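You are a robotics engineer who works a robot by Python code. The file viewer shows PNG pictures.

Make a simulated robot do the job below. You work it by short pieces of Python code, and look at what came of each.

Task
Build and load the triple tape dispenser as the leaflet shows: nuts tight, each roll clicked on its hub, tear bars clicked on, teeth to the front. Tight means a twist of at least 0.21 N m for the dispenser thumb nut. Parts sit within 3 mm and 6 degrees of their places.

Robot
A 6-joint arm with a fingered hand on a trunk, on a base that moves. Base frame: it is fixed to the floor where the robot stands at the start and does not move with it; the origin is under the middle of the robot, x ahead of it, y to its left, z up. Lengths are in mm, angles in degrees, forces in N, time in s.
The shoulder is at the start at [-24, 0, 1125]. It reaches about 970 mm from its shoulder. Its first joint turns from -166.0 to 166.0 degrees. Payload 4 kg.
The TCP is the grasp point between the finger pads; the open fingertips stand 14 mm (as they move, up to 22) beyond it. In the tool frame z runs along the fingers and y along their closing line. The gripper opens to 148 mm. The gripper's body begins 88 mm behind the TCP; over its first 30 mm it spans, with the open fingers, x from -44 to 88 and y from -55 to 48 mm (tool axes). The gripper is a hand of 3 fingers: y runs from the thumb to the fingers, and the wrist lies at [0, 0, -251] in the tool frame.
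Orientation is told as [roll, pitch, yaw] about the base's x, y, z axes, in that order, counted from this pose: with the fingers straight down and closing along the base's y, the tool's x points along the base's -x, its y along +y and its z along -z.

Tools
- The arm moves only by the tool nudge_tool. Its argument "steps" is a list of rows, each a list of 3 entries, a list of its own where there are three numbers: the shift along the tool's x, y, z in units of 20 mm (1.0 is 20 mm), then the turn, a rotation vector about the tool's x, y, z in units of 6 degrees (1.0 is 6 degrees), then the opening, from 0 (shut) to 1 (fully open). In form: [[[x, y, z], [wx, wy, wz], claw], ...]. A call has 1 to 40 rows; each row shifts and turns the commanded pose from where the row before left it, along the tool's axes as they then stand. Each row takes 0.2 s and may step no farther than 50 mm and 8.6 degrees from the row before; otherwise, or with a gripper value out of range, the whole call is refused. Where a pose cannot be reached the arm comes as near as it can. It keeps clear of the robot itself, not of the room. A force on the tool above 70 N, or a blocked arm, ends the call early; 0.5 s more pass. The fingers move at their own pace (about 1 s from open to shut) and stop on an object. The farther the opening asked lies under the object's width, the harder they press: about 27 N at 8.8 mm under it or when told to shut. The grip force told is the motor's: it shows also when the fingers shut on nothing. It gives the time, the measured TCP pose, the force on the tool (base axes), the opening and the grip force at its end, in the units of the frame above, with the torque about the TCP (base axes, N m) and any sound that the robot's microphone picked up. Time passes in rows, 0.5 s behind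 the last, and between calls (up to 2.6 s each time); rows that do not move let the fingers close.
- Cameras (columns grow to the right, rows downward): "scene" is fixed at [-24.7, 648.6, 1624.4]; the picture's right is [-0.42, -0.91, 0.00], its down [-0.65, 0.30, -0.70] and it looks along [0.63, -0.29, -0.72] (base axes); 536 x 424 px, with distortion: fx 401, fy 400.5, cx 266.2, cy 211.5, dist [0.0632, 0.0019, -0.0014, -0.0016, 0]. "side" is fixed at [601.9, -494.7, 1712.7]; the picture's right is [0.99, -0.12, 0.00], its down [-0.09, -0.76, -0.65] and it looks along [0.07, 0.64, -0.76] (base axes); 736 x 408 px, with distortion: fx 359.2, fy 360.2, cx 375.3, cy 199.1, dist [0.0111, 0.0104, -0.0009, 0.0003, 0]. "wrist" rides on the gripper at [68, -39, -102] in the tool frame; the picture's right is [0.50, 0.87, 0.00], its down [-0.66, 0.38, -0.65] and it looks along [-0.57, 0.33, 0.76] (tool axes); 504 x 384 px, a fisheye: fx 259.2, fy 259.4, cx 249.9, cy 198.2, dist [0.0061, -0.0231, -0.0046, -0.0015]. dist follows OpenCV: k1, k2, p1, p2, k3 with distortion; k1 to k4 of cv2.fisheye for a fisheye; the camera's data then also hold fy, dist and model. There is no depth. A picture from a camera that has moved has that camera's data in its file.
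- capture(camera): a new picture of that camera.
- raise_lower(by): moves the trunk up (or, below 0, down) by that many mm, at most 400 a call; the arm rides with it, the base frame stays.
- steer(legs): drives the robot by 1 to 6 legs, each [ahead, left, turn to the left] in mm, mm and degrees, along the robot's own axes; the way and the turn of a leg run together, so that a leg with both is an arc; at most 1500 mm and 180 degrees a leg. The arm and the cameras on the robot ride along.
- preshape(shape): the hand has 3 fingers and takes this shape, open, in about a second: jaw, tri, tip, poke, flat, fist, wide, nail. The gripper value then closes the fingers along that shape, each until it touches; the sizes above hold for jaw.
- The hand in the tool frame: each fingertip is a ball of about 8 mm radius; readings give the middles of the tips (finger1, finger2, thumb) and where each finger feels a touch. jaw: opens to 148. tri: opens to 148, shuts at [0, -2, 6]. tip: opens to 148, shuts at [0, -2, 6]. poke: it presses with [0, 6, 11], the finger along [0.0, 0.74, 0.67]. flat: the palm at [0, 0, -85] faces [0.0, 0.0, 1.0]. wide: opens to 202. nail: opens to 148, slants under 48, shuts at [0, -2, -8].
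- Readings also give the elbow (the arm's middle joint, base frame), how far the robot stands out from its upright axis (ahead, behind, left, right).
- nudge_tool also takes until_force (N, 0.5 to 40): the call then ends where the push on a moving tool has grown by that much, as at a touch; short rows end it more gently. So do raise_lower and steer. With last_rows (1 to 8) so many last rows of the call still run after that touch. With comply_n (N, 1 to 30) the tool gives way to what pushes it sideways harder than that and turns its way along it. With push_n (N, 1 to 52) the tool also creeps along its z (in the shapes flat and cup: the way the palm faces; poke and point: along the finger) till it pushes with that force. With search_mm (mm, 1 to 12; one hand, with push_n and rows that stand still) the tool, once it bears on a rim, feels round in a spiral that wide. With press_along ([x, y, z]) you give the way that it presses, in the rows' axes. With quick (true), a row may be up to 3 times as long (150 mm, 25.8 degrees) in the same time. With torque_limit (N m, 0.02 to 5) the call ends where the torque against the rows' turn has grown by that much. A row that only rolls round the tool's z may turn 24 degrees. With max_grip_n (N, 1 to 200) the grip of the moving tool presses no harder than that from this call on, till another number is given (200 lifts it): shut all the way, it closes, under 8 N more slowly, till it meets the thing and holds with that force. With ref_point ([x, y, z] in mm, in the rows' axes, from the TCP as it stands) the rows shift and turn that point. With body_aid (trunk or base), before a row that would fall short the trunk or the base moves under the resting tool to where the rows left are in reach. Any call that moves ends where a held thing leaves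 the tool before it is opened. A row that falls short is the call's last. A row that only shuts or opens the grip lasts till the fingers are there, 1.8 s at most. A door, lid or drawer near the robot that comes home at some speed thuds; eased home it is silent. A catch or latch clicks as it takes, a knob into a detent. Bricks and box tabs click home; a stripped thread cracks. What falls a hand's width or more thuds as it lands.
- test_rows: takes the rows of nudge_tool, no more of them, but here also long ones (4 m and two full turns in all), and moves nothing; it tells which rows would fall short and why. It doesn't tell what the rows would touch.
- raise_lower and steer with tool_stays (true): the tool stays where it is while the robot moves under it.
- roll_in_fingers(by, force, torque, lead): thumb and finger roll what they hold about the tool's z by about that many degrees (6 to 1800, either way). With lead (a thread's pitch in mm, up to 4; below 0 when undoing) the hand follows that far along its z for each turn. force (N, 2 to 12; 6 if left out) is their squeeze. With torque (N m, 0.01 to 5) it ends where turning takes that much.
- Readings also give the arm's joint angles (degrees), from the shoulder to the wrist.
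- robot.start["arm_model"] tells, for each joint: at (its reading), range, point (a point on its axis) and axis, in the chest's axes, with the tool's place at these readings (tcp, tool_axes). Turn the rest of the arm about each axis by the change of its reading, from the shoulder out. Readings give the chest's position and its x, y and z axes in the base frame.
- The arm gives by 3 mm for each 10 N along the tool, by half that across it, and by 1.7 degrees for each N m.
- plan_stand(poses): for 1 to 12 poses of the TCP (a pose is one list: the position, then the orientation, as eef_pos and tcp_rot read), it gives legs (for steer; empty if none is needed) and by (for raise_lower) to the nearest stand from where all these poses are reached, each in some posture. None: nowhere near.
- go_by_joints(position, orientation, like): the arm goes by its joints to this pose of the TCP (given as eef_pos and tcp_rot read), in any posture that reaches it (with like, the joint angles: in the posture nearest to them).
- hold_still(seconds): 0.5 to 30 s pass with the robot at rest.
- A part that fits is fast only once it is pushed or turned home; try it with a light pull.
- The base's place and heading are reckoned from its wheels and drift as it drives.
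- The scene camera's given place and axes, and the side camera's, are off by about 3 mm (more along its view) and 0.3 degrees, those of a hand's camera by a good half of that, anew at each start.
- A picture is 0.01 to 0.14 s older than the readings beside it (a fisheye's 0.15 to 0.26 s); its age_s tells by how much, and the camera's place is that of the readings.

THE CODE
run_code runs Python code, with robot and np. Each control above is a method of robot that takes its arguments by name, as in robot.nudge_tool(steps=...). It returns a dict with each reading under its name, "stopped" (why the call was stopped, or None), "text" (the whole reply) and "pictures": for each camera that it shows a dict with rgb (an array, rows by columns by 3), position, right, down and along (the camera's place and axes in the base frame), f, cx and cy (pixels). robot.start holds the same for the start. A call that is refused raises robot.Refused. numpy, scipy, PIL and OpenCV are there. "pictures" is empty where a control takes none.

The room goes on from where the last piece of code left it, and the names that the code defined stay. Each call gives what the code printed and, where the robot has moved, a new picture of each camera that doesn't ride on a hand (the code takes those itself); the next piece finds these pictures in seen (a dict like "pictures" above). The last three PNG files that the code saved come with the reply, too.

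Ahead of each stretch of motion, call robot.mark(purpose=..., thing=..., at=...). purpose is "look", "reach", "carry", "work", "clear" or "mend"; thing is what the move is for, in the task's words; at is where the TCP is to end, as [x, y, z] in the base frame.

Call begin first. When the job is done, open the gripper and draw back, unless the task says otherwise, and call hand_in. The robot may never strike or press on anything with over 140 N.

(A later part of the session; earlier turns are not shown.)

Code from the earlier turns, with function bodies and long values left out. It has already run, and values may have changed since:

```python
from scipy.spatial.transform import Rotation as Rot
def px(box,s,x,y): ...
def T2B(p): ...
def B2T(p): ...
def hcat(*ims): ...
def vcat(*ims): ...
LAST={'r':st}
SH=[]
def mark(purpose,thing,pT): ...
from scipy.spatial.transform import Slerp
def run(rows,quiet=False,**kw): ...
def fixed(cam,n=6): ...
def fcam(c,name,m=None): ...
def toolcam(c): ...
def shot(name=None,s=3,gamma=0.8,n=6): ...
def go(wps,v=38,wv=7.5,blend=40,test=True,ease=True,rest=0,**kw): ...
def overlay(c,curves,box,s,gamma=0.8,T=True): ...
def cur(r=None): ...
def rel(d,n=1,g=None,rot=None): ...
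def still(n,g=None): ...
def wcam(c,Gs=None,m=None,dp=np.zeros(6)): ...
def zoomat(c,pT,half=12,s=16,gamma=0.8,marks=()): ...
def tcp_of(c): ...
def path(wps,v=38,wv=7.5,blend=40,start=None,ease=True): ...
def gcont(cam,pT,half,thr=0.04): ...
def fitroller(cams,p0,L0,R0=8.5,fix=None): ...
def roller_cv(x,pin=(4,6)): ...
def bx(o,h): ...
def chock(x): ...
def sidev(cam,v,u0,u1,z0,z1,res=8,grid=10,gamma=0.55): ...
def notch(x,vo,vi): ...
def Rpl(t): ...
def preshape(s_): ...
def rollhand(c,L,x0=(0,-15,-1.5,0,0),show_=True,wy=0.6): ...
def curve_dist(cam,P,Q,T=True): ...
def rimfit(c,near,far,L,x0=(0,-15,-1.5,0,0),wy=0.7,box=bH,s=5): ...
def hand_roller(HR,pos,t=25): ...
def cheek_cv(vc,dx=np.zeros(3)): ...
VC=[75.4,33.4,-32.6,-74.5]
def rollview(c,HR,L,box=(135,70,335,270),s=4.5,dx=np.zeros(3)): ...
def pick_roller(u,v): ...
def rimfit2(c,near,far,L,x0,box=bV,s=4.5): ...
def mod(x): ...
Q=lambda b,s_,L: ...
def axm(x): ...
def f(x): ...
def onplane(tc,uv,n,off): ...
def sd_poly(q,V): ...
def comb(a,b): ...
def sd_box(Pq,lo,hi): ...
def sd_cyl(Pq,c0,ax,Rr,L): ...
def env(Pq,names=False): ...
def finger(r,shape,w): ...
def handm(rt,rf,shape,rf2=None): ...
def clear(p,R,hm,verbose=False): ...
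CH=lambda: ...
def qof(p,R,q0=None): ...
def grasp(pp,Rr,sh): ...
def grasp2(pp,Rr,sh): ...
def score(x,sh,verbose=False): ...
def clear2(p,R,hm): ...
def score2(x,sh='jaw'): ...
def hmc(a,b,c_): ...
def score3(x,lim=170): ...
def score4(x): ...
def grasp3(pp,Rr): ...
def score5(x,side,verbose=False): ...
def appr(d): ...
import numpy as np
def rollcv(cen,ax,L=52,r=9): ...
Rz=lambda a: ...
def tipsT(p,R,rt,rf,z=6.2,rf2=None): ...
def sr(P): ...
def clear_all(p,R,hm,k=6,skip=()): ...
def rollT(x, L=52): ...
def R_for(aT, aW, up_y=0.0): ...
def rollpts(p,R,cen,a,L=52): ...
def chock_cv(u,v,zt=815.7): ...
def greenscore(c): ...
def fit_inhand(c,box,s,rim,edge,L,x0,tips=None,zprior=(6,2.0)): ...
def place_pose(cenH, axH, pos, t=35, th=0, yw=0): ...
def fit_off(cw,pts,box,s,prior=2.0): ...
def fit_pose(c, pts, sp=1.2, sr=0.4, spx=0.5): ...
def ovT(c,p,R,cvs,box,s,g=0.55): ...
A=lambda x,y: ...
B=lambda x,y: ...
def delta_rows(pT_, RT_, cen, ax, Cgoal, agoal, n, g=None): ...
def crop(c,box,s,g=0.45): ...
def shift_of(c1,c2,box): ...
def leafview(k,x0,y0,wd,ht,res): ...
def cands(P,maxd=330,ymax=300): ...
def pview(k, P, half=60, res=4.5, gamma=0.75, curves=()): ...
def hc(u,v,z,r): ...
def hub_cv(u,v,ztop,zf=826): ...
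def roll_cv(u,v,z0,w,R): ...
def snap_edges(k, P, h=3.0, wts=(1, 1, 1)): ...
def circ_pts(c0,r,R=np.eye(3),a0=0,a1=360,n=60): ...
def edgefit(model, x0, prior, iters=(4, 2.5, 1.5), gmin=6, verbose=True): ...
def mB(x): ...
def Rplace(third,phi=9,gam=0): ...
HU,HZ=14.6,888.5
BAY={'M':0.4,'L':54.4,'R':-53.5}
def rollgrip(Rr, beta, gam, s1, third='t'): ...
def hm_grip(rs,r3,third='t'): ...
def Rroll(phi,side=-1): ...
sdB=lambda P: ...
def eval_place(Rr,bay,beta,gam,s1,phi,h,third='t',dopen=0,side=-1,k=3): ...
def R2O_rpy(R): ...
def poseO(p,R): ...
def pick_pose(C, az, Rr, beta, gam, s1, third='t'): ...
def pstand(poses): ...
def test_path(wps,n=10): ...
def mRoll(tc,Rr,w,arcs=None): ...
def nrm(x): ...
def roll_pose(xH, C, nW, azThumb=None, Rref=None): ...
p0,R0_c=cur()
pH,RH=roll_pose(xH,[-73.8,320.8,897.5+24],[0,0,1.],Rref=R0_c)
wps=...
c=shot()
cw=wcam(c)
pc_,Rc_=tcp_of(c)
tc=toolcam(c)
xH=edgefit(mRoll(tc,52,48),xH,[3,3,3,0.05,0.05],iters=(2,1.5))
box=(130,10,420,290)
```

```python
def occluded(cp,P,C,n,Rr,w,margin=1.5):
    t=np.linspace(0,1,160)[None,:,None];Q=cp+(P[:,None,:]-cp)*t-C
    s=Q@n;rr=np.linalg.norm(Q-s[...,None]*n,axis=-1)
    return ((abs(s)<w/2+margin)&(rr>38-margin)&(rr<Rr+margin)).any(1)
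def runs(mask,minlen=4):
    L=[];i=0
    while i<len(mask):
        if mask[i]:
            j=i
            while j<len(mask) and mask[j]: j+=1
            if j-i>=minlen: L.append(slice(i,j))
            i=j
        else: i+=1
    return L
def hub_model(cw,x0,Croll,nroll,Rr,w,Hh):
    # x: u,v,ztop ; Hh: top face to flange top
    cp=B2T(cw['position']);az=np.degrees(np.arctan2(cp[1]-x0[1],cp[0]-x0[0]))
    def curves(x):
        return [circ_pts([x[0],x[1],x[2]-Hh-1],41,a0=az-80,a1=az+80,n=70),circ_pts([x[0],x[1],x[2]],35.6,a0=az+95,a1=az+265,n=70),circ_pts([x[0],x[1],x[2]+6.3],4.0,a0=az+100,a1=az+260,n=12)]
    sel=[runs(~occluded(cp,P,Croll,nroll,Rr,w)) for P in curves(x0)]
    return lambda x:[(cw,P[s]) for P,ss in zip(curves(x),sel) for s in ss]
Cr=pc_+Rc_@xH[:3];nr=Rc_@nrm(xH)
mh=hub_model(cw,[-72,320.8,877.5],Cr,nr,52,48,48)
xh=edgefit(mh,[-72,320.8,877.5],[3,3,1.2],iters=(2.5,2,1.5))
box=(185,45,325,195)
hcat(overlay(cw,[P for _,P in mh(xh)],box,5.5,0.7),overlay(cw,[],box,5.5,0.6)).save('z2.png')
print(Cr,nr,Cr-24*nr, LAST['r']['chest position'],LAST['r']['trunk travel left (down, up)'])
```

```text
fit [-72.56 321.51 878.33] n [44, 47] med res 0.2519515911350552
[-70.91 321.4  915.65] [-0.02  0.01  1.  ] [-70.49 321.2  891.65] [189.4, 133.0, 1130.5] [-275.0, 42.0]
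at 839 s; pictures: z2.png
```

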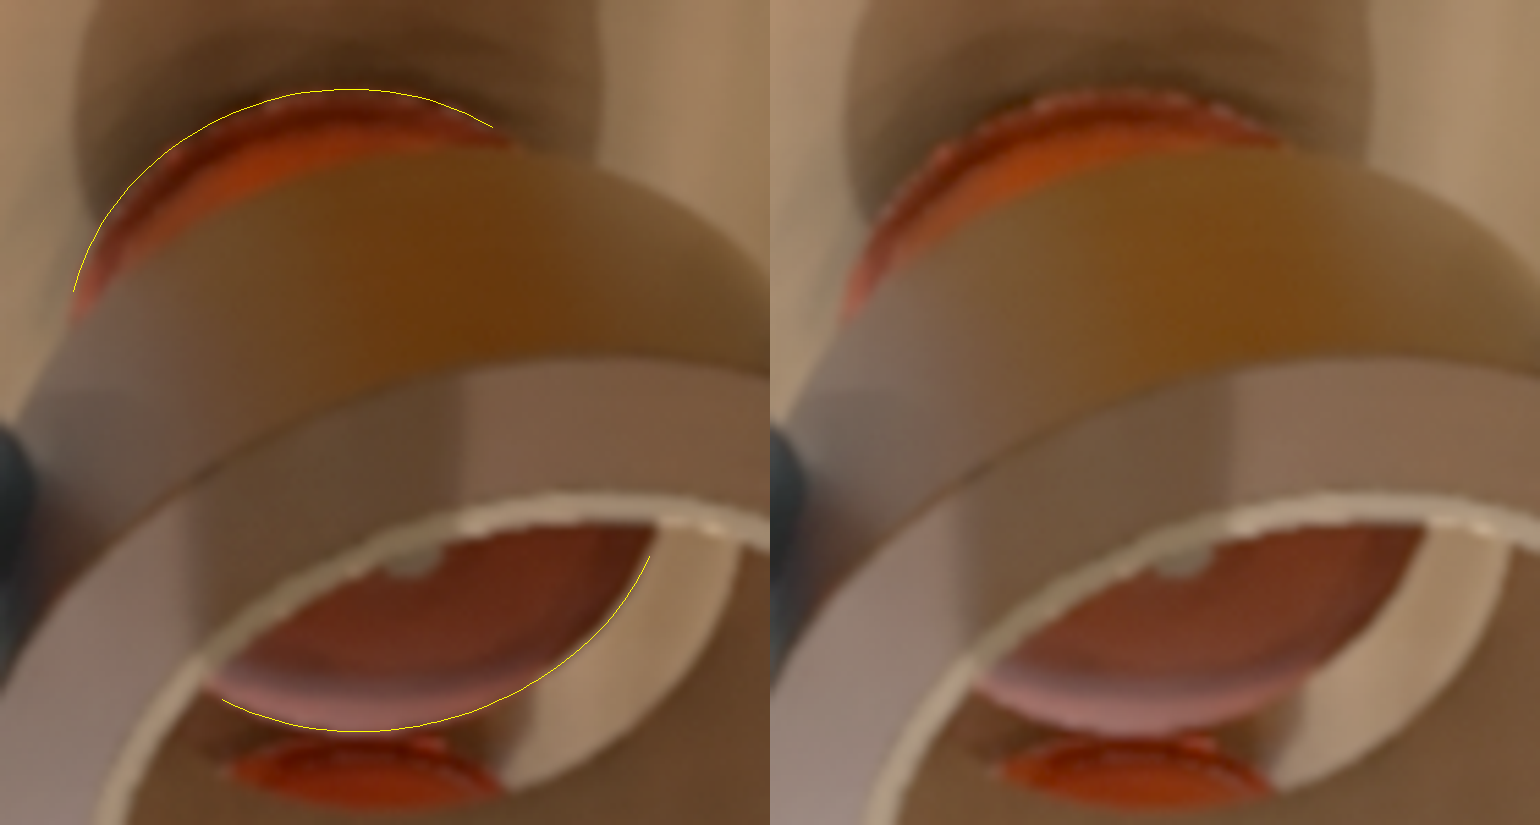

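```python
mark('work','brown tape roll on its hub',pc_+[-2,0,-62])
rows,pn,Rn=delta_rows(pc_,Rc_,xH[:3],nrm(xH),[xh[0],xh[1],xh[2]+4+24],[0,0,1.],3)
r=run(rows+rel([0,0,-18],6),until_force=4)
c=shot();cw=wcam(c);pc_,Rc_=tcp_of(c);print(pc_+Rc_@xH[:3]-[0,0,24])
overlay(cw,[],(130,40,420,290),3.5,0.7).save('z2.png')
```

```text
t 840.9 T pos [-87.7 330.6 905.8] rpy [   9.6    0.2 -120.1] F(T) [-0.3  0.1 -1.3] M(T) [0.02 0.01 0.  ] w 86.2 grip 24.3 stop: None
   tips [[54.5, 22.7, 5.6], [-55.4, 24.2, 6.3], [-0.3, -39.2, 5.7]] q [-40.8, 14.8, 0.0, 138.9, -40.5, 21.5, 106.1] {'touch': [[49.9, 20.9, 5.4], [-51.9, 23.7, 7.3], [-0.7, -33.5, 7.0]], "joints allow a turn about the tool's z of": [70.0, -280.0], 'stops so far': 1}
shot 191 6 cam [324.5 514.3 999.3]
[-72.38 320.46 865.7 ]
at 841 s; pictures: scene, side, z2.png
```

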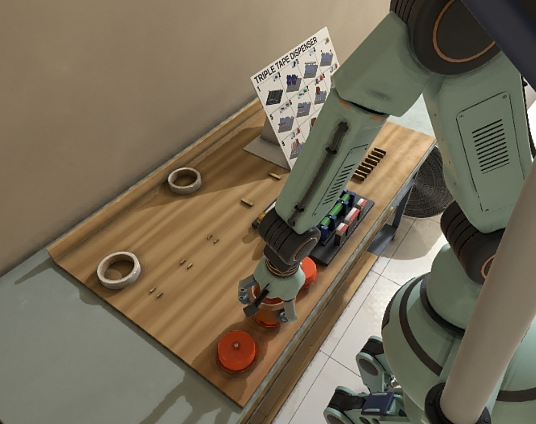

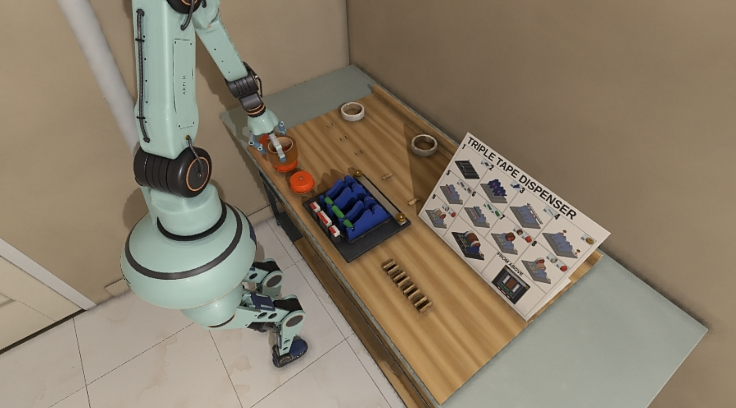

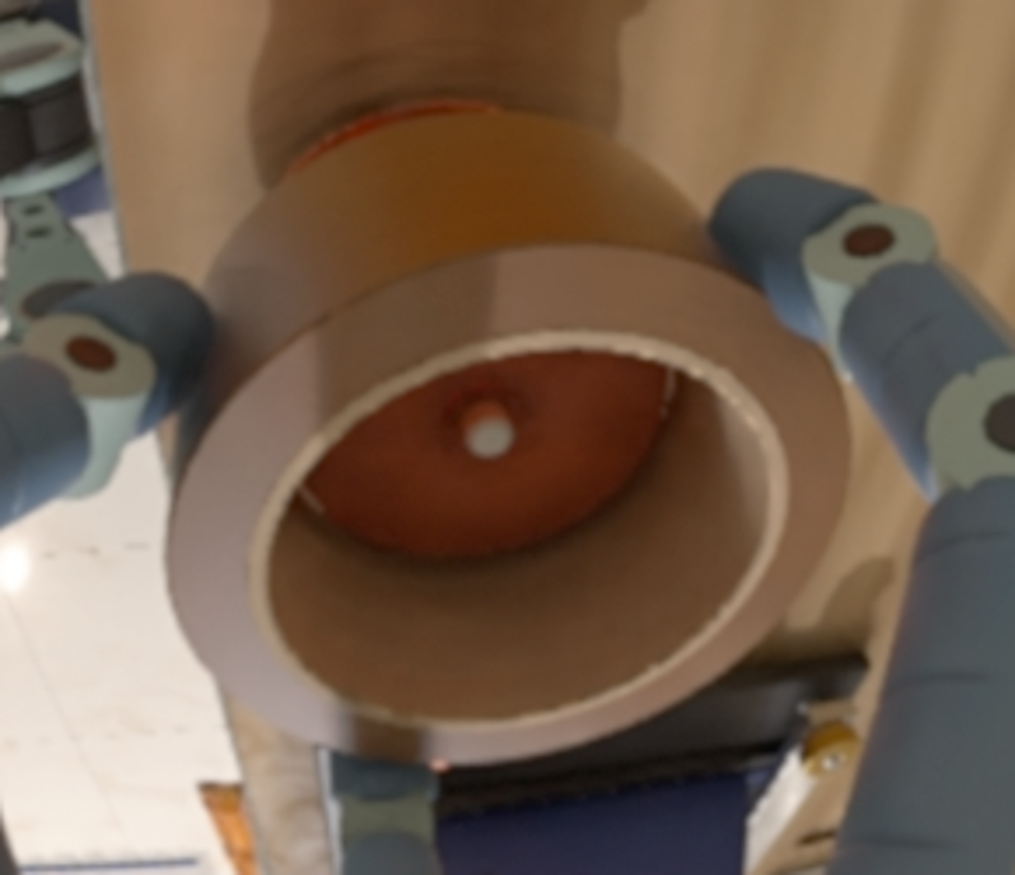

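```python
r=run(rel([0,0,-30],6)+rel([0,0,-9],6),until_force=9)
print(r.get('heard'),cur()[0]+cur()[1]@xH[:3]-[0,0,24])
```

```text
t 843.7 T pos [-86.9 330.8 869.9] rpy [   9.9    0.2 -120. ] F(T) [1.4 0.4 4.2] M(T) [-0.05 -0.01  0.03] w 86.0 grip 23.9 stop: None
   tips [[54.5, 22.7, 5.6], [-55.4, 24.2, 6.3], [-0.3, -39.2, 5.7]] q [-40.4, 21.1, 0.0, 139.1, -55.0, 17.1, 120.9] {'touch': [[48.8, 21.5, 6.3], [-52.0, 25.1, 7.4], [-1.2, -34.3, 7.0]], "joints allow a turn about the tool's z of": [50.0, -290.0], 'heard': 'snap', 'stops so far': 1}
snap [-71.46 320.95 830.15]
at 844 s; pictures: scene, side
```

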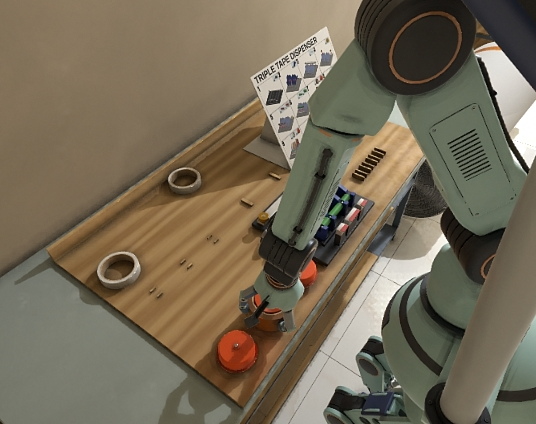

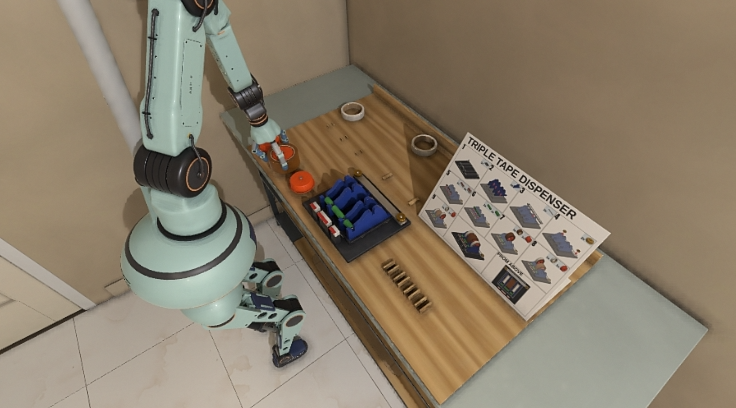

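```python
mark('carry','brown roll with hub',[18,-15,912])
r=run(rel([-0.3,0,6],4)+rel([0,0,22],3)+still(2))
print(r.get('heard'))
c=shot();cw=wcam(c);pc_,Rc_=tcp_of(c);tc=toolcam(c)
def mRollHub(tc,Rr,w):
    def model(x):
        n=nrm(x);e1=np.cross([0,1.,0],n);e1/=np.linalg.norm(e1);Rm=np.c_[e1,np.cross(n,e1),n]
        top_=x[:3]+n*w/2;bot=x[:3]-n*w/2
        d=Rm.T@(tc['position']-x[:3]);az=np.degrees(np.arctan2(d[1],d[0]))
        L=[circ_pts(top_,Rr,Rm),circ_pts(top_,40.3,Rm),circ_pts(bot,Rr,Rm,az-45,az+45,20)]
        return [(tc,B2T(P)) for P in L]
    return model
xH2=edgefit(mRollHub(tc,52,48),xH,[3,3,3,0.05,0.05],iters=(2,1.5,1.2))
n=nrm(xH2);e1=np.cross([0,1.,0],n);e1/=np.linalg.norm(e1);Rm=np.c_[e1,np.cross(n,e1),n]
cv_=[P for _,P in mRollHub(tc,52,48)(xH2)]+[B2T(circ_pts(xH2[:3]+n*s,rr,Rm)) for s,rr in ((24,35.6),(26,6.5),(31,4.2))]
hcat(overlay(tc,cv_,(160,70,390,280),3.5,0.7),overlay(tc,[],(160,70,390,280),3.5,0.7)).save('z2.png')
```

```text
t 845.6 T pos [-88.3 331.1 895.5] rpy [   9.7    0.3 -119.9] F(T) [ 0.5  0.4 -2.6] M(T) [0.04 0.01 0.  ] w 86.0 grip 23.7 stop: None
   tips [[54.5, 22.7, 5.6], [-55.9, 25.0, 7.1], [-0.3, -39.2, 5.7]] q [-40.8, 16.5, 0.0, 139.1, -43.9, 20.1, 109.7] {'mean force': [-0.16, -0.65, -2.51], 'touch': [[50.8, 21.1, 5.3], [-51.9, 25.3, 7.3], [-1.7, -32.9, 6.9]], "joints allow a turn about the tool's z of": [60.0, -280.0], 'stops so far': 1}
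None
shot 192 6 cam [323.3 514.9 988.6]
fit [-0.55 15.41 18.75  0.01  0.16] n [52, 33, 10] med res 0.28307084020118617
at 846 s; pictures: scene, side, z2.png
```

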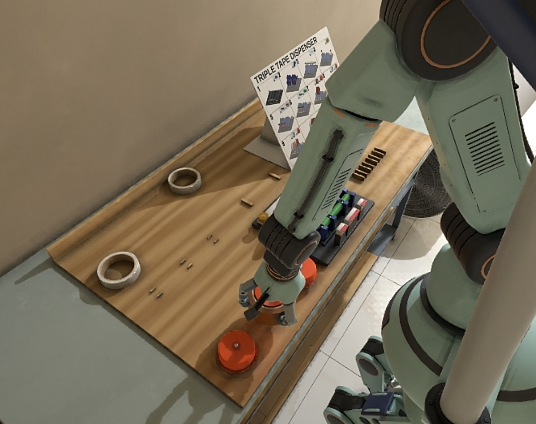

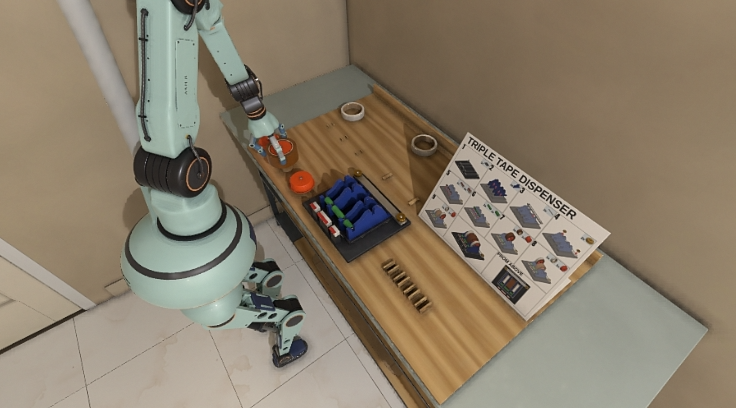

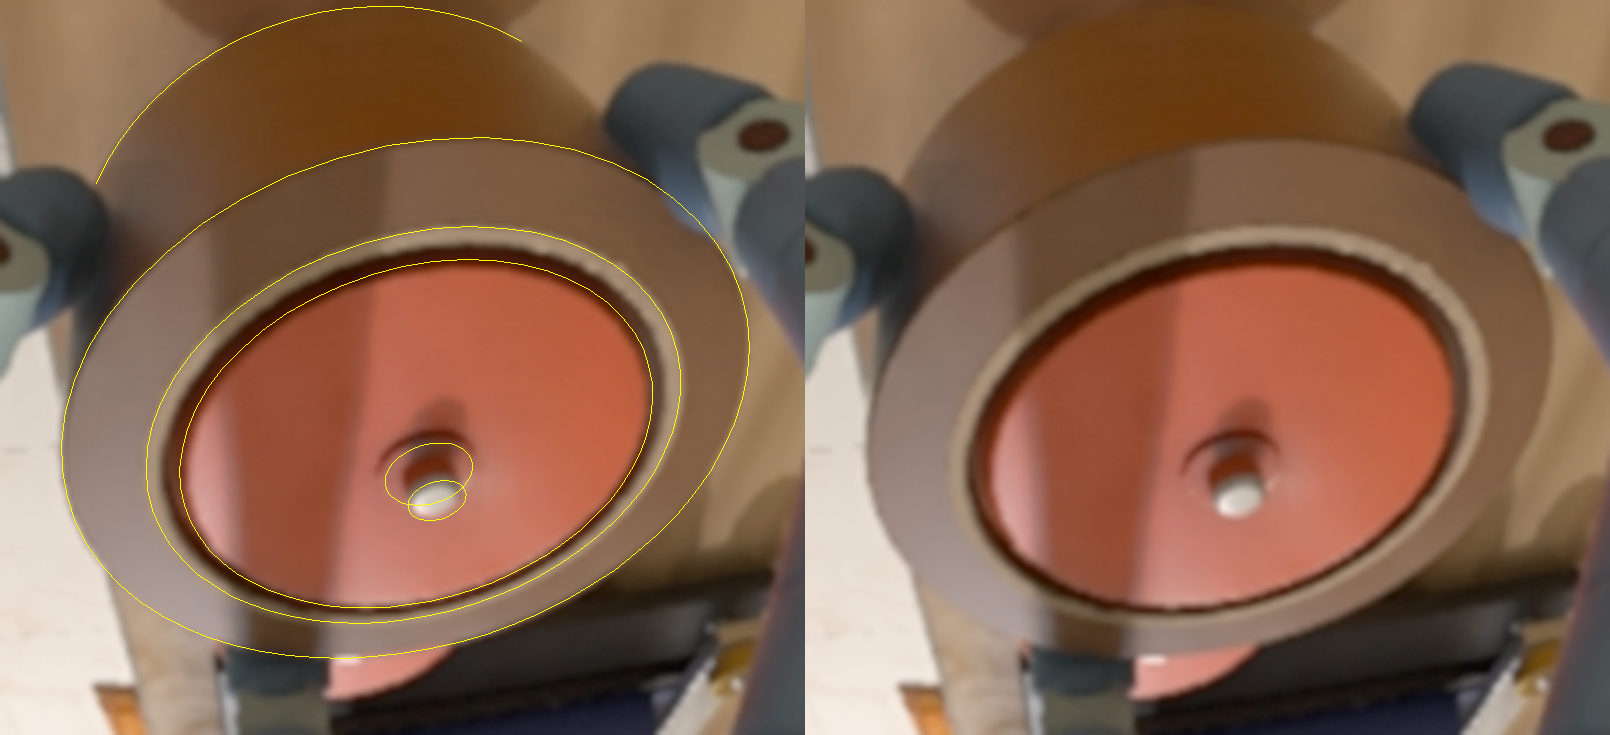

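```python
xH=xH2
def hm_tips(tips):
    f1,f2,th_=[np.array(t,float) for t in tips]
    h=handm(np.hypot(*th_[:2]),np.hypot(*f1[:2]),'jaw',np.hypot(*f2[:2]));P=h[0].copy()
    for i0,t in ((0,th_),(17,f1),(34,f2)):
        d=t-P[i0];w_=(P[i0:i0+17,2]+95)/(P[i0,2]+95);P[i0:i0+17]+=w_[:,None]*d
    return (P,h[1],h[2])
def seat_pose(xH,bay,phi,h,dv=-1.0,du=0):
    n=nrm(xH);t=np.array([0,-1.,0]);t=t-(t@n)*n;t/=np.linalg.norm(t)   # thumb direction in the roll's plane
    M=np.c_[np.cross(t,n),t,n];R=Rroll(phi)@M.T
    return np.array([HU+du,BAY[bay]+dv,HZ+h])-R@xH[:3],R
hg=hm_tips(LAST['r']['fingertips']);ho=handm(69,69,'jaw')
for phi in (4,7,10,13):
    p,R=seat_pose(xH,'M',phi,3)
    print(phi,clear_all(p,R,hg,2),clear_all(p+[0,0,3],R,ho,2),qof(p,R,np.array([43,69,74,51,110,29.]))[0].round(0))
pS,RS=seat_pose(xH,'M',9,0)
p0,R0_c=cur();sl=Slerp([0,1],Rot.from_matrix([R0_c,RS]));print(np.degrees((Rot.from_matrix(RS)*Rot.from_matrix(R0_c).inv()).magnitude()))
wps=[(p0+[5,-10,50],sl([0.04]).as_matrix()[0],None),(np.array([-20,170,1005.]),sl([0.5]).as_matrix()[0],None),(pS+[0,4,112],RS,None),(pS+[0,0,76],RS,None)]
out,rw=path(wps,36,6.5,40);print(len(rw));q=np.array([-40.8,16.5,139.1,-43.9,20.1,109.7])
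def ringpts(C,n,Rr,w):
    e1=np.cross(n,[1.,0,0]);e1/=np.linalg.norm(e1);Rm=np.c_[e1,np.cross(n,e1),n]
    return np.vstack([circ_pts(C+n*s,Rr,Rm,n=48) for s in (-w/2,0,w/2)])
for o in out[::2]:
    q=qof(o[0],o[1],q)[0];e=env(ringpts(o[0]+o[1]@xH[:3],o[1]@nrm(xH),52,48),True)
    print(o[0].round(0),q.round(0),round(min(float(v.min()) for v in e.values()),1),clear_all(o[0],o[1],hg,1))
print(robot.test_rows(steps=rw[:40])['text'].split('\n')[0])
```

```text
4 [(2.4, 'b4', 'cheek-32'), (3.9, 'b9', 'cheek-74')] [(-0.5, 'b2', 'cheek-32'), (4.0, 'b9', 'cheek-74')] [ 43.  64.  79.  48. 106.  23.]
7 [(5.2, 'b4', 'cheek-32'), (5.6, 'a12', 'cheek-74')] [(2.6, 'b2', 'cheek-32'), (5.4, 'a11', 'cheek-74')] [ 43.  64.  79.  47. 107.  26.]
10 [(4.3, 'a11', 'cheek-74'), (5.4, 'a2', 'cheek-32')] [(3.9, 'a4', 'cheek-32'), (4.0, 'a11', 'cheek-74')] [ 42.  64.  78.  47. 107.  30.]
13 [(2.7, 'a11', 'cheek-74'), (3.5, 'a2', 'cheek-32')] [(1.6, 'a4', 'cheek-32'), (2.4, 'a11', 'cheek-74')] [ 42.  64.  78.  47. 107.  33.]
109.09875108359972
20
[-86. 327. 914.] [-39.  13. 139. -35.  22. 100.] 64.7 [(86.6, 't0', 'table')]
[-76. 304. 951.] [-29.   6. 138.  -5.  26.  66.] 91.4 [(123.3, 'b0', 'table')]
[-58. 262. 969.] [-12.   5. 135.  19.  35.  37.] 98.7 [(134.1, 'b0', 'table')]
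[-42. 224. 984.] [  1.   8. 129.  30.  48.  23.] 99.4 [(118.2, 'b0', 'cheek75')]
[-27. 185. 998.] [ 12.  14. 122.  34.  61.  18.] 73.9 [(100.5, 'b1', 'cheek75')]
[ -15.  144. 1007.] [ 21.  21. 115.  37.  73.  17.] 51.5 [(88.4, 'b0', 'cheek75')]
[  -6.  102. 1010.] [ 29.  29. 107.  39.  84.  18.] 36.3 [(85.4, 'b0', 'cheek75')]
[   3.   59. 1013.] [35. 37. 99. 41. 95. 22.] 31.5 [(82.3, 'a0', 'cheek75')]
[  13.   12. 1016.] [ 40.  46.  90.  45. 106.  28.] 38.9 [(82.6, 'a0', 'cheek33')]
[ 18. -15. 996.] [ 43.  53.  84.  48. 111.  32.] 23.5 [(61.0, 'a4', 'cheek-32')]
every row is in reach
at 846 s; pictures: scene, side
```

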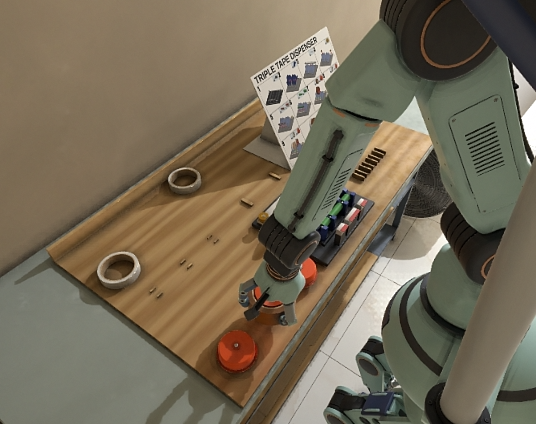

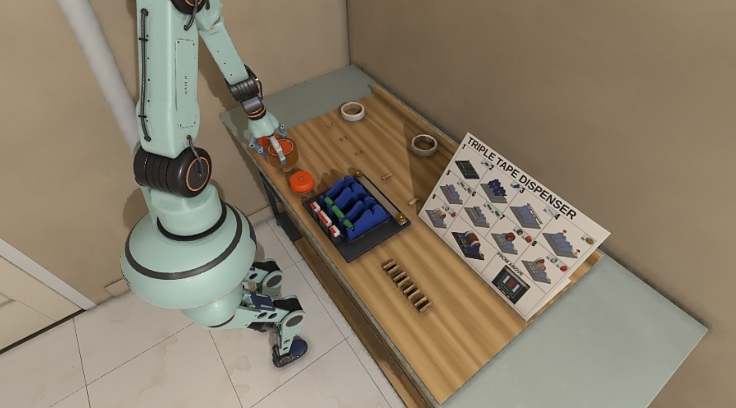

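```python
mark('carry','brown roll with hub',pS)
wps[-1]=(pS+[0,0,80],RS,None)
r=go(wps,36,6.5,40,rest=3)
c=shot();cw=wcam(c);pc_,Rc_=tcp_of(c);tc=toolcam(c)
xH=edgefit(mRollHub(tc,52,48),xH,[3,3,3,0.05,0.05],iters=(3,2,1.2))
print('roll T',pc_+Rc_@xH[:3],Rc_@nrm(xH),'target',pS+[0,0,80])
PROF=np.array([(-72.6,850),(-72.6,874.1),(-62,874.1),(-58.7,869.5),(-58.7,857.2),(-50.1,857.2),(-50.1,869.5),(-46.8,874.1),(-24,883.5),(-4,903),(6.7,903.5),(10,899),(10,884),(19.4,884),(19.4,899),(22.7,903.5),(35,903),(50,885),(62,858),(70,835)])
def cheek_full(vc): return [np.c_[PROF[:,0],np.full(len(PROF),vc+s),PROF[:,1]] for s in (-6,6)]
cvs=sum([cheek_full(v) for v in VC],[])
box=(0,0,504,330)
vcat(overlay(cw,cvs+[pc_+T2B(P)@Rc_.T for _,P in mRollHub(tc,52,48)(xH)],box,2.6,0.6),overlay(cw,[],box,2.6,0.6)).save('z2.png')
```

```text
t 850.3 T pos [ 17.6 -18.2 983.4] rpy [-80.4  -9.3 179.5] F(T) [ 0.2  0.3 -3. ] M(T) [-0.04 -0.    0.03] w 86.0 grip 23.9 stop: None
   tips [[54.0, 20.3, 7.0], [-57.1, 23.1, 7.7], [0.0, -39.0, 6.1]] q [43.1, 54.6, 0.0, 83.3, 47.6, 110.0, 32.0] {'mean force': [0.2, -0.11, -2.59], 'touch': [[48.4, 19.8, 6.3], [-51.6, 23.5, 7.1], [-0.8, -33.4, 6.3]], "joints allow a turn about the tool's z of": [140.0, -200.0], 'stops so far': 1}
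shot 193 6 cam [ 758.5  152.9 1027.1]
fit [-0.65 16.34 18.92 -0.    0.15] n [38, 32, 15] med res 0.3896930234846539
roll T [ 13.67  -2.59 964.61] [-0.01 -1.    0.02] target [ 17.89 -16.63 986.43]
at 850 s; pictures: scene, side, z2.png
```

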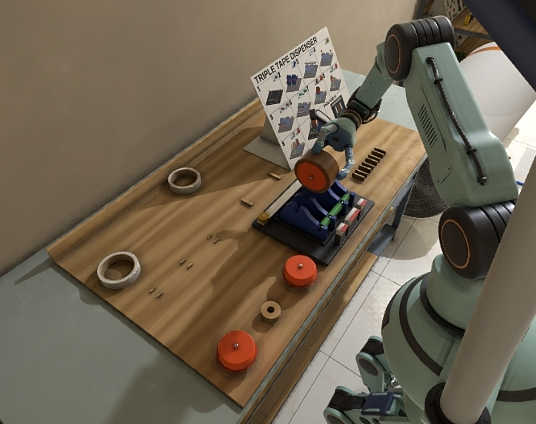

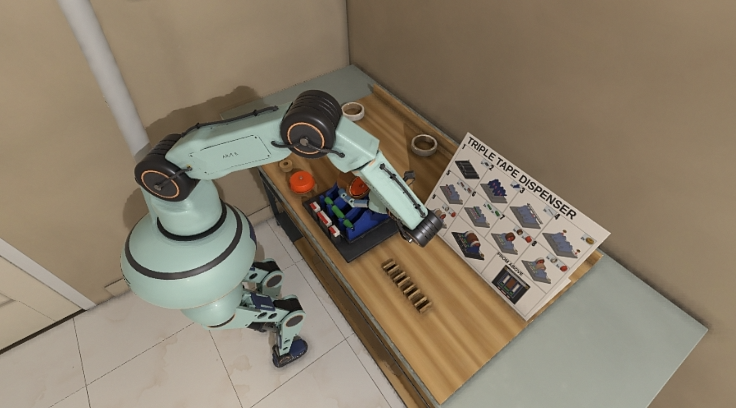

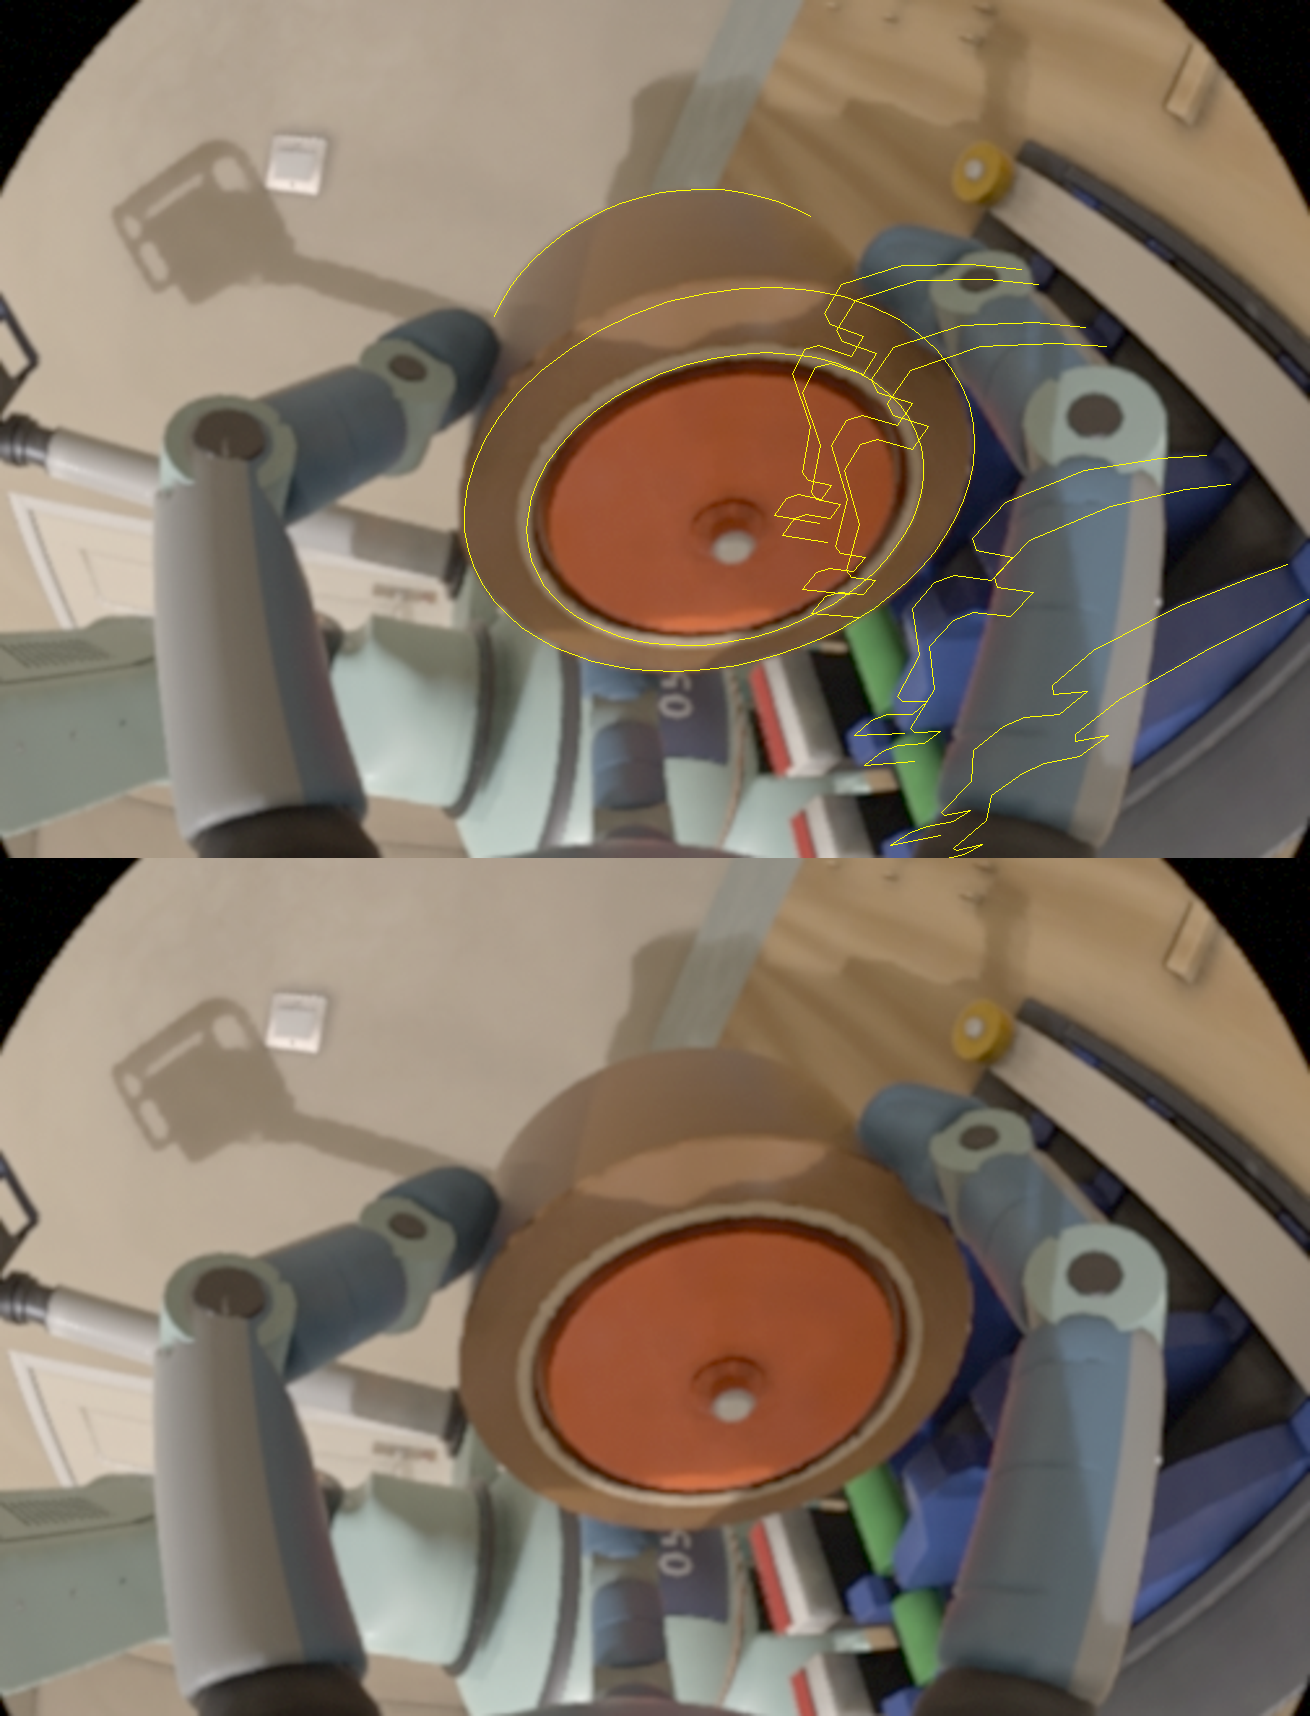

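```python
def mRH(tc,Rr,w):
    def model(x):
        n=nrm(x);e1=np.cross([0,1.,0],n);e1/=np.linalg.norm(e1);Rm=np.c_[e1,np.cross(n,e1),n]
        top_=x[:3]+n*w/2;bot=x[:3]-n*w/2
        d=Rm.T@(tc['position']-x[:3]);az=np.degrees(np.arctan2(d[1],d[0]))
        L=[circ_pts(top_,Rr,Rm),circ_pts(top_,40.4,Rm),circ_pts(top_,35.3,Rm),circ_pts(bot,Rr,Rm,az-45,az+45,20),circ_pts(top_+6.3*n,3.5,Rm,n=16)]
        return [(tc,B2T(P)) for P in L]
    return model
x192=edgefit(mRH(toolcam(SH[192]),52,48),xH2,[3,3,3,0.05,0.05],iters=(1.5,1.2,1.0))
xH=edgefit(mRH(tc,52,48),x192-[0,0.6,0,0,0],[3,3,3,0.05,0.05],iters=(1.5,1.2,1.0))
print('roll T',pc_+Rc_@xH[:3],Rc_@nrm(xH))
bA=(280,230,400,330);bB=(350,40,480,140)
vcat(hcat(overlay(tc,[P for _,P in mRH(tc,52,48)(xH)],(165,60,390,270),3.4,0.6),overlay(cw,cvs,bA,7,0.5)),hcat(overlay(cw,[],bA,7,0.5),overlay(cw,[[np.array([95,115,856.])],hc(95,115,852.5,11)],bB,6,0.6))).save('z2.png')
```

```text
fit [-0.54 15.46 18.66  0.    0.17] n [55, 33, 32, 9, 10] med res 0.29547988912096274
fit [-0.72 15.99 19.26  0.    0.12] n [42, 28, 46, 16, 9] med res 0.28842778085945786
roll T [ 13.65  -2.19 964.91] [-0.   -1.    0.04]
at 850 s; pictures: z2.png
```

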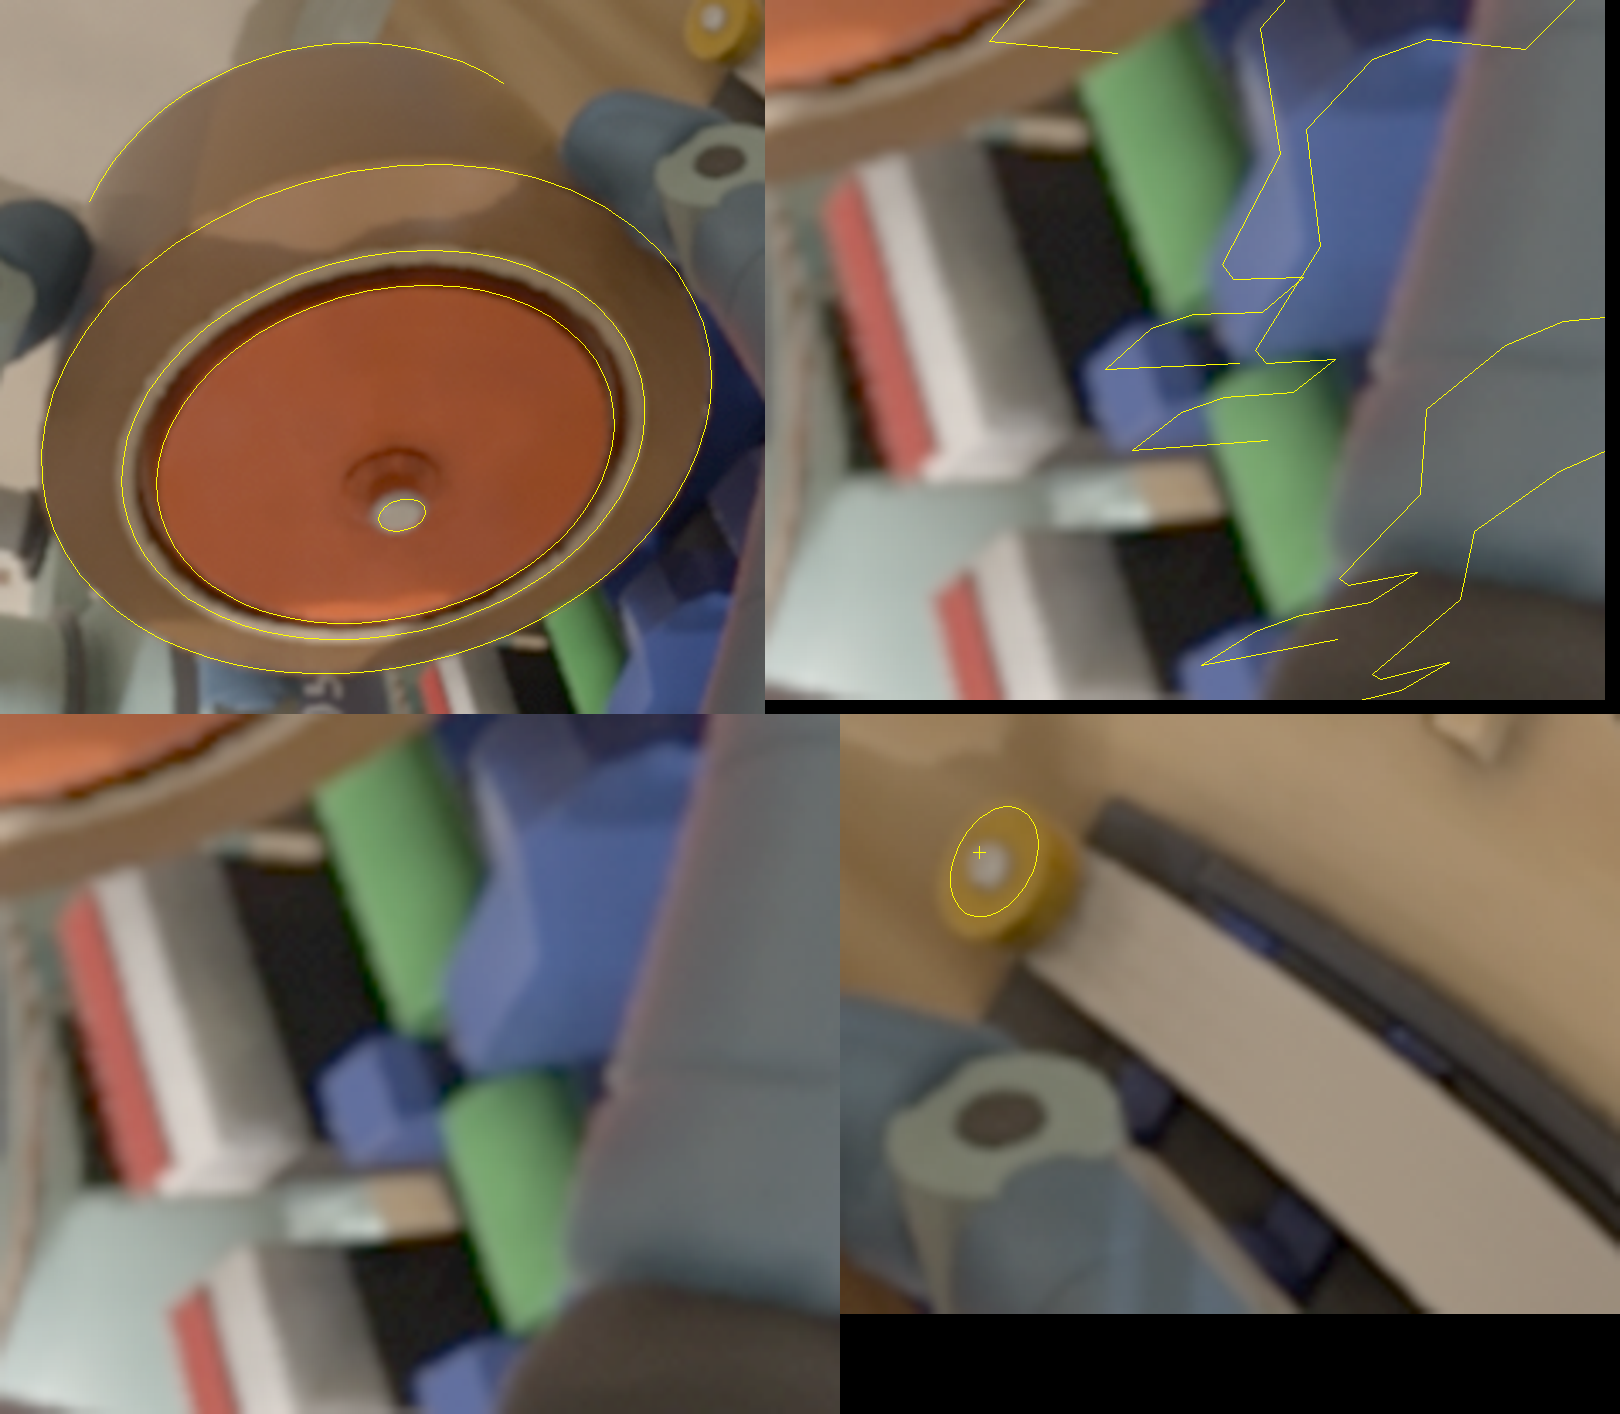

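```python
A=lambda x,y:px(bA,7,x,y-714);B=lambda x,y:px(bB,6,x-840,y-714)
pts=[((-71.8,-26.6,874.1),A(318,1088)),((-71.8,-38.6,874.1),A(348,1168)),((-62,-26.6,874.1),A(365,1040)),((-62,-38.6,874.1),A(393,1130)),((-24,-38.6,883.5),A(538,958)),((-46.8,-26.6,874.1),A(445,985)),((-71.8,-68.5,874.1),A(413,1385)),((95,115,852.5),B(992,878))]
pT_,RT_=fit_pose(c,pts,sp=1.5,sr=0.5,spx=0.7)
print('roll',pT_+RT_@xH[:3],RT_@nrm(xH))
sc=fcam(fixed('scene',8),'scene')
def rollhub_cv(C,n,Rr,w):
    e1=np.cross(n,[1.,0,0]);e1/=np.linalg.norm(e1);Rm=np.c_[e1,np.cross(n,e1),n]
    return [circ_pts(C+n*s,rr,Rm) for s,rr in ((w/2,Rr),(-w/2,Rr),(-w/2-2,41),(-w/2-8.5,3.7))]
Cw=pT_+RT_@xH[:3];nw=RT_@nrm(xH)
hcat(zoomat(sc,Cw+[0,0,-30],42,9,0.6,rollhub_cv(Cw,nw,52,48)+cheek_full(VC[0])+cheek_full(VC[1])),zoomat(sc,Cw+[0,0,-30],42,9,0.6)).save('z2.png')
```

```text
dp [ 0.07 -1.26 -0.51] dr [ 0.35 -0.94 -0.09] sd [0.95 0.73 0.71 0.33 0.31 0.27] res px [ 0.7 -0.5  0.2 -0.2  0.2  1.   0.3  0.  -0.4  0.9 -1.  -0.2  0.5 -0.6 -0.1 -0.5]
roll [ 14.05  -3.33 964.44] [-0.   -1.    0.04]
at 850 s; pictures: z2.png
```

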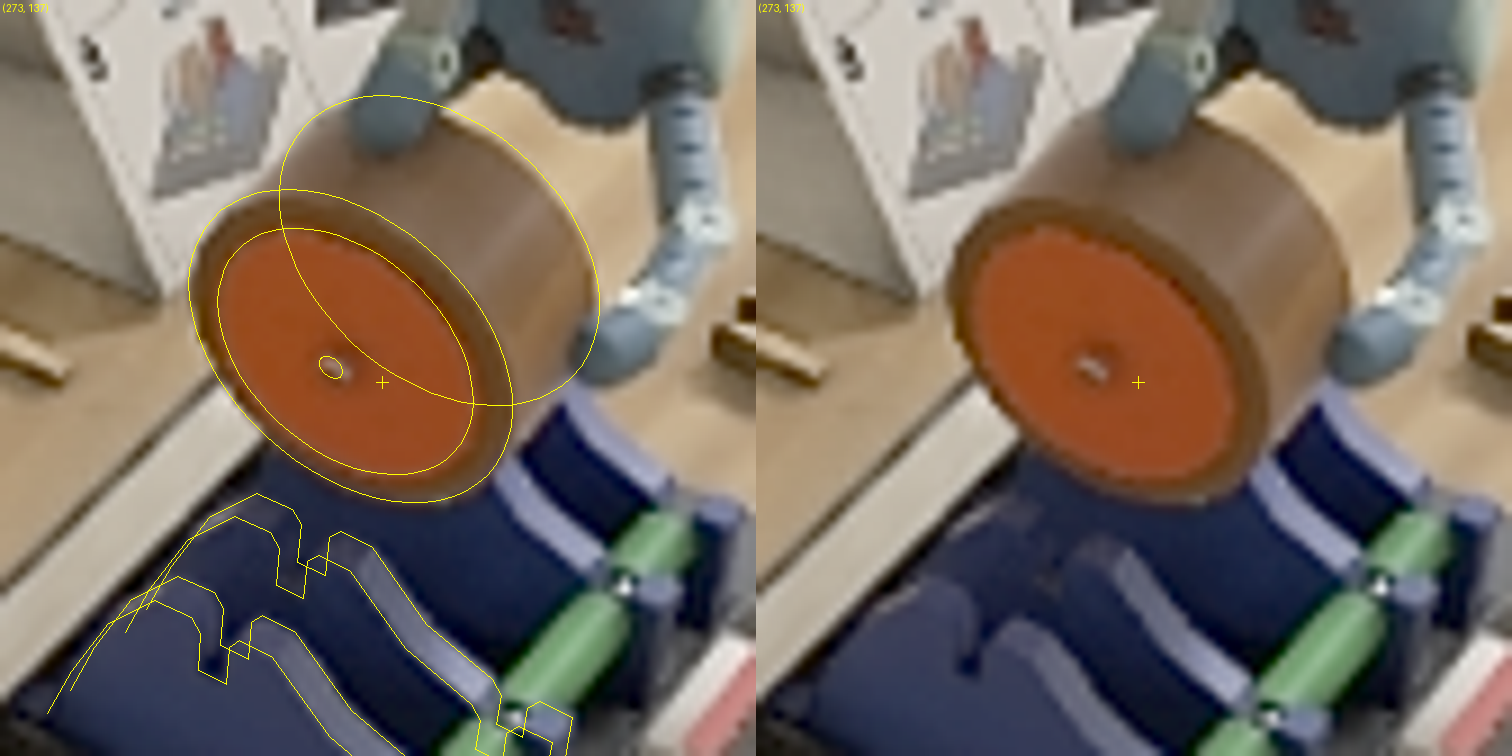

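```python
pE=0.5*(pT_+pc_);Cw=pE+RT_@xH[:3]
rows,pn,Rn=delta_rows(pE,RT_,xH[:3],nrm(xH),[14.6,-0.6,Cw[2]-5],[0,-1,0],2)
rows+=rel([0,0,-(Cw[2]-5-923.5)],8)
print(robot.test_rows(steps=rows)['text'].split('\n')[0])
r=run(rows+still(2),until_force=3)
c=shot();cw=wcam(c);pc_,Rc_=tcp_of(c);tc=toolcam(c)
xH=edgefit(mRH(tc,52,48),xH,[3,3,3,0.05,0.05],iters=(1.5,1.2,1.0))
print('roll T',pc_+Rc_@xH[:3],Rc_@nrm(xH))
box=(200,100,420,320)
hcat(overlay(cw,cheek_full(VC[2])+cheek_full(VC[3])+[pc_+T2B(P)@Rc_.T for _,P in mRH(tc,52,48)(xH)],box,3.6,0.5),overlay(cw,[],box,3.6,0.5)).save('z2.png')
```

```text
every row is in reach
t 853.0 T pos [ 19.3 -15.  943.6] rpy [ -82.8   -9.5 -180. ] F(T) [ 0.3 -0.4 -1.9] M(T) [-0.05 -0.01  0.  ] w 85.9 grip 23.7 stop: None
   tips [[52.8, 21.9, 6.5], [-57.1, 23.1, 7.7], [-0.5, -38.9, 5.1]] q [42.4, 60.7, 0.0, 80.4, 48.3, 109.8, 30.1] {'mean force': [0.35, -0.37, -2.53], 'touch': [[49.1, 21.2, 6.0], [-52.3, 23.8, 6.8], [-1.0, -33.1, 6.4]], "joints allow a turn about the tool's z of": [140.0, -200.0], 'stops so far': 1}
shot 194 6 cam [759.6 156.1 982.3]
fit [-0.93 16.38 19.1   0.    0.1 ] n [35, 30, 17, 17, 8] med res 0.24829041111907288
roll T [ 15.29   1.7  925.21] [ 0.   -1.    0.02]
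at 853 s; pictures: scene, side, z2.png
```

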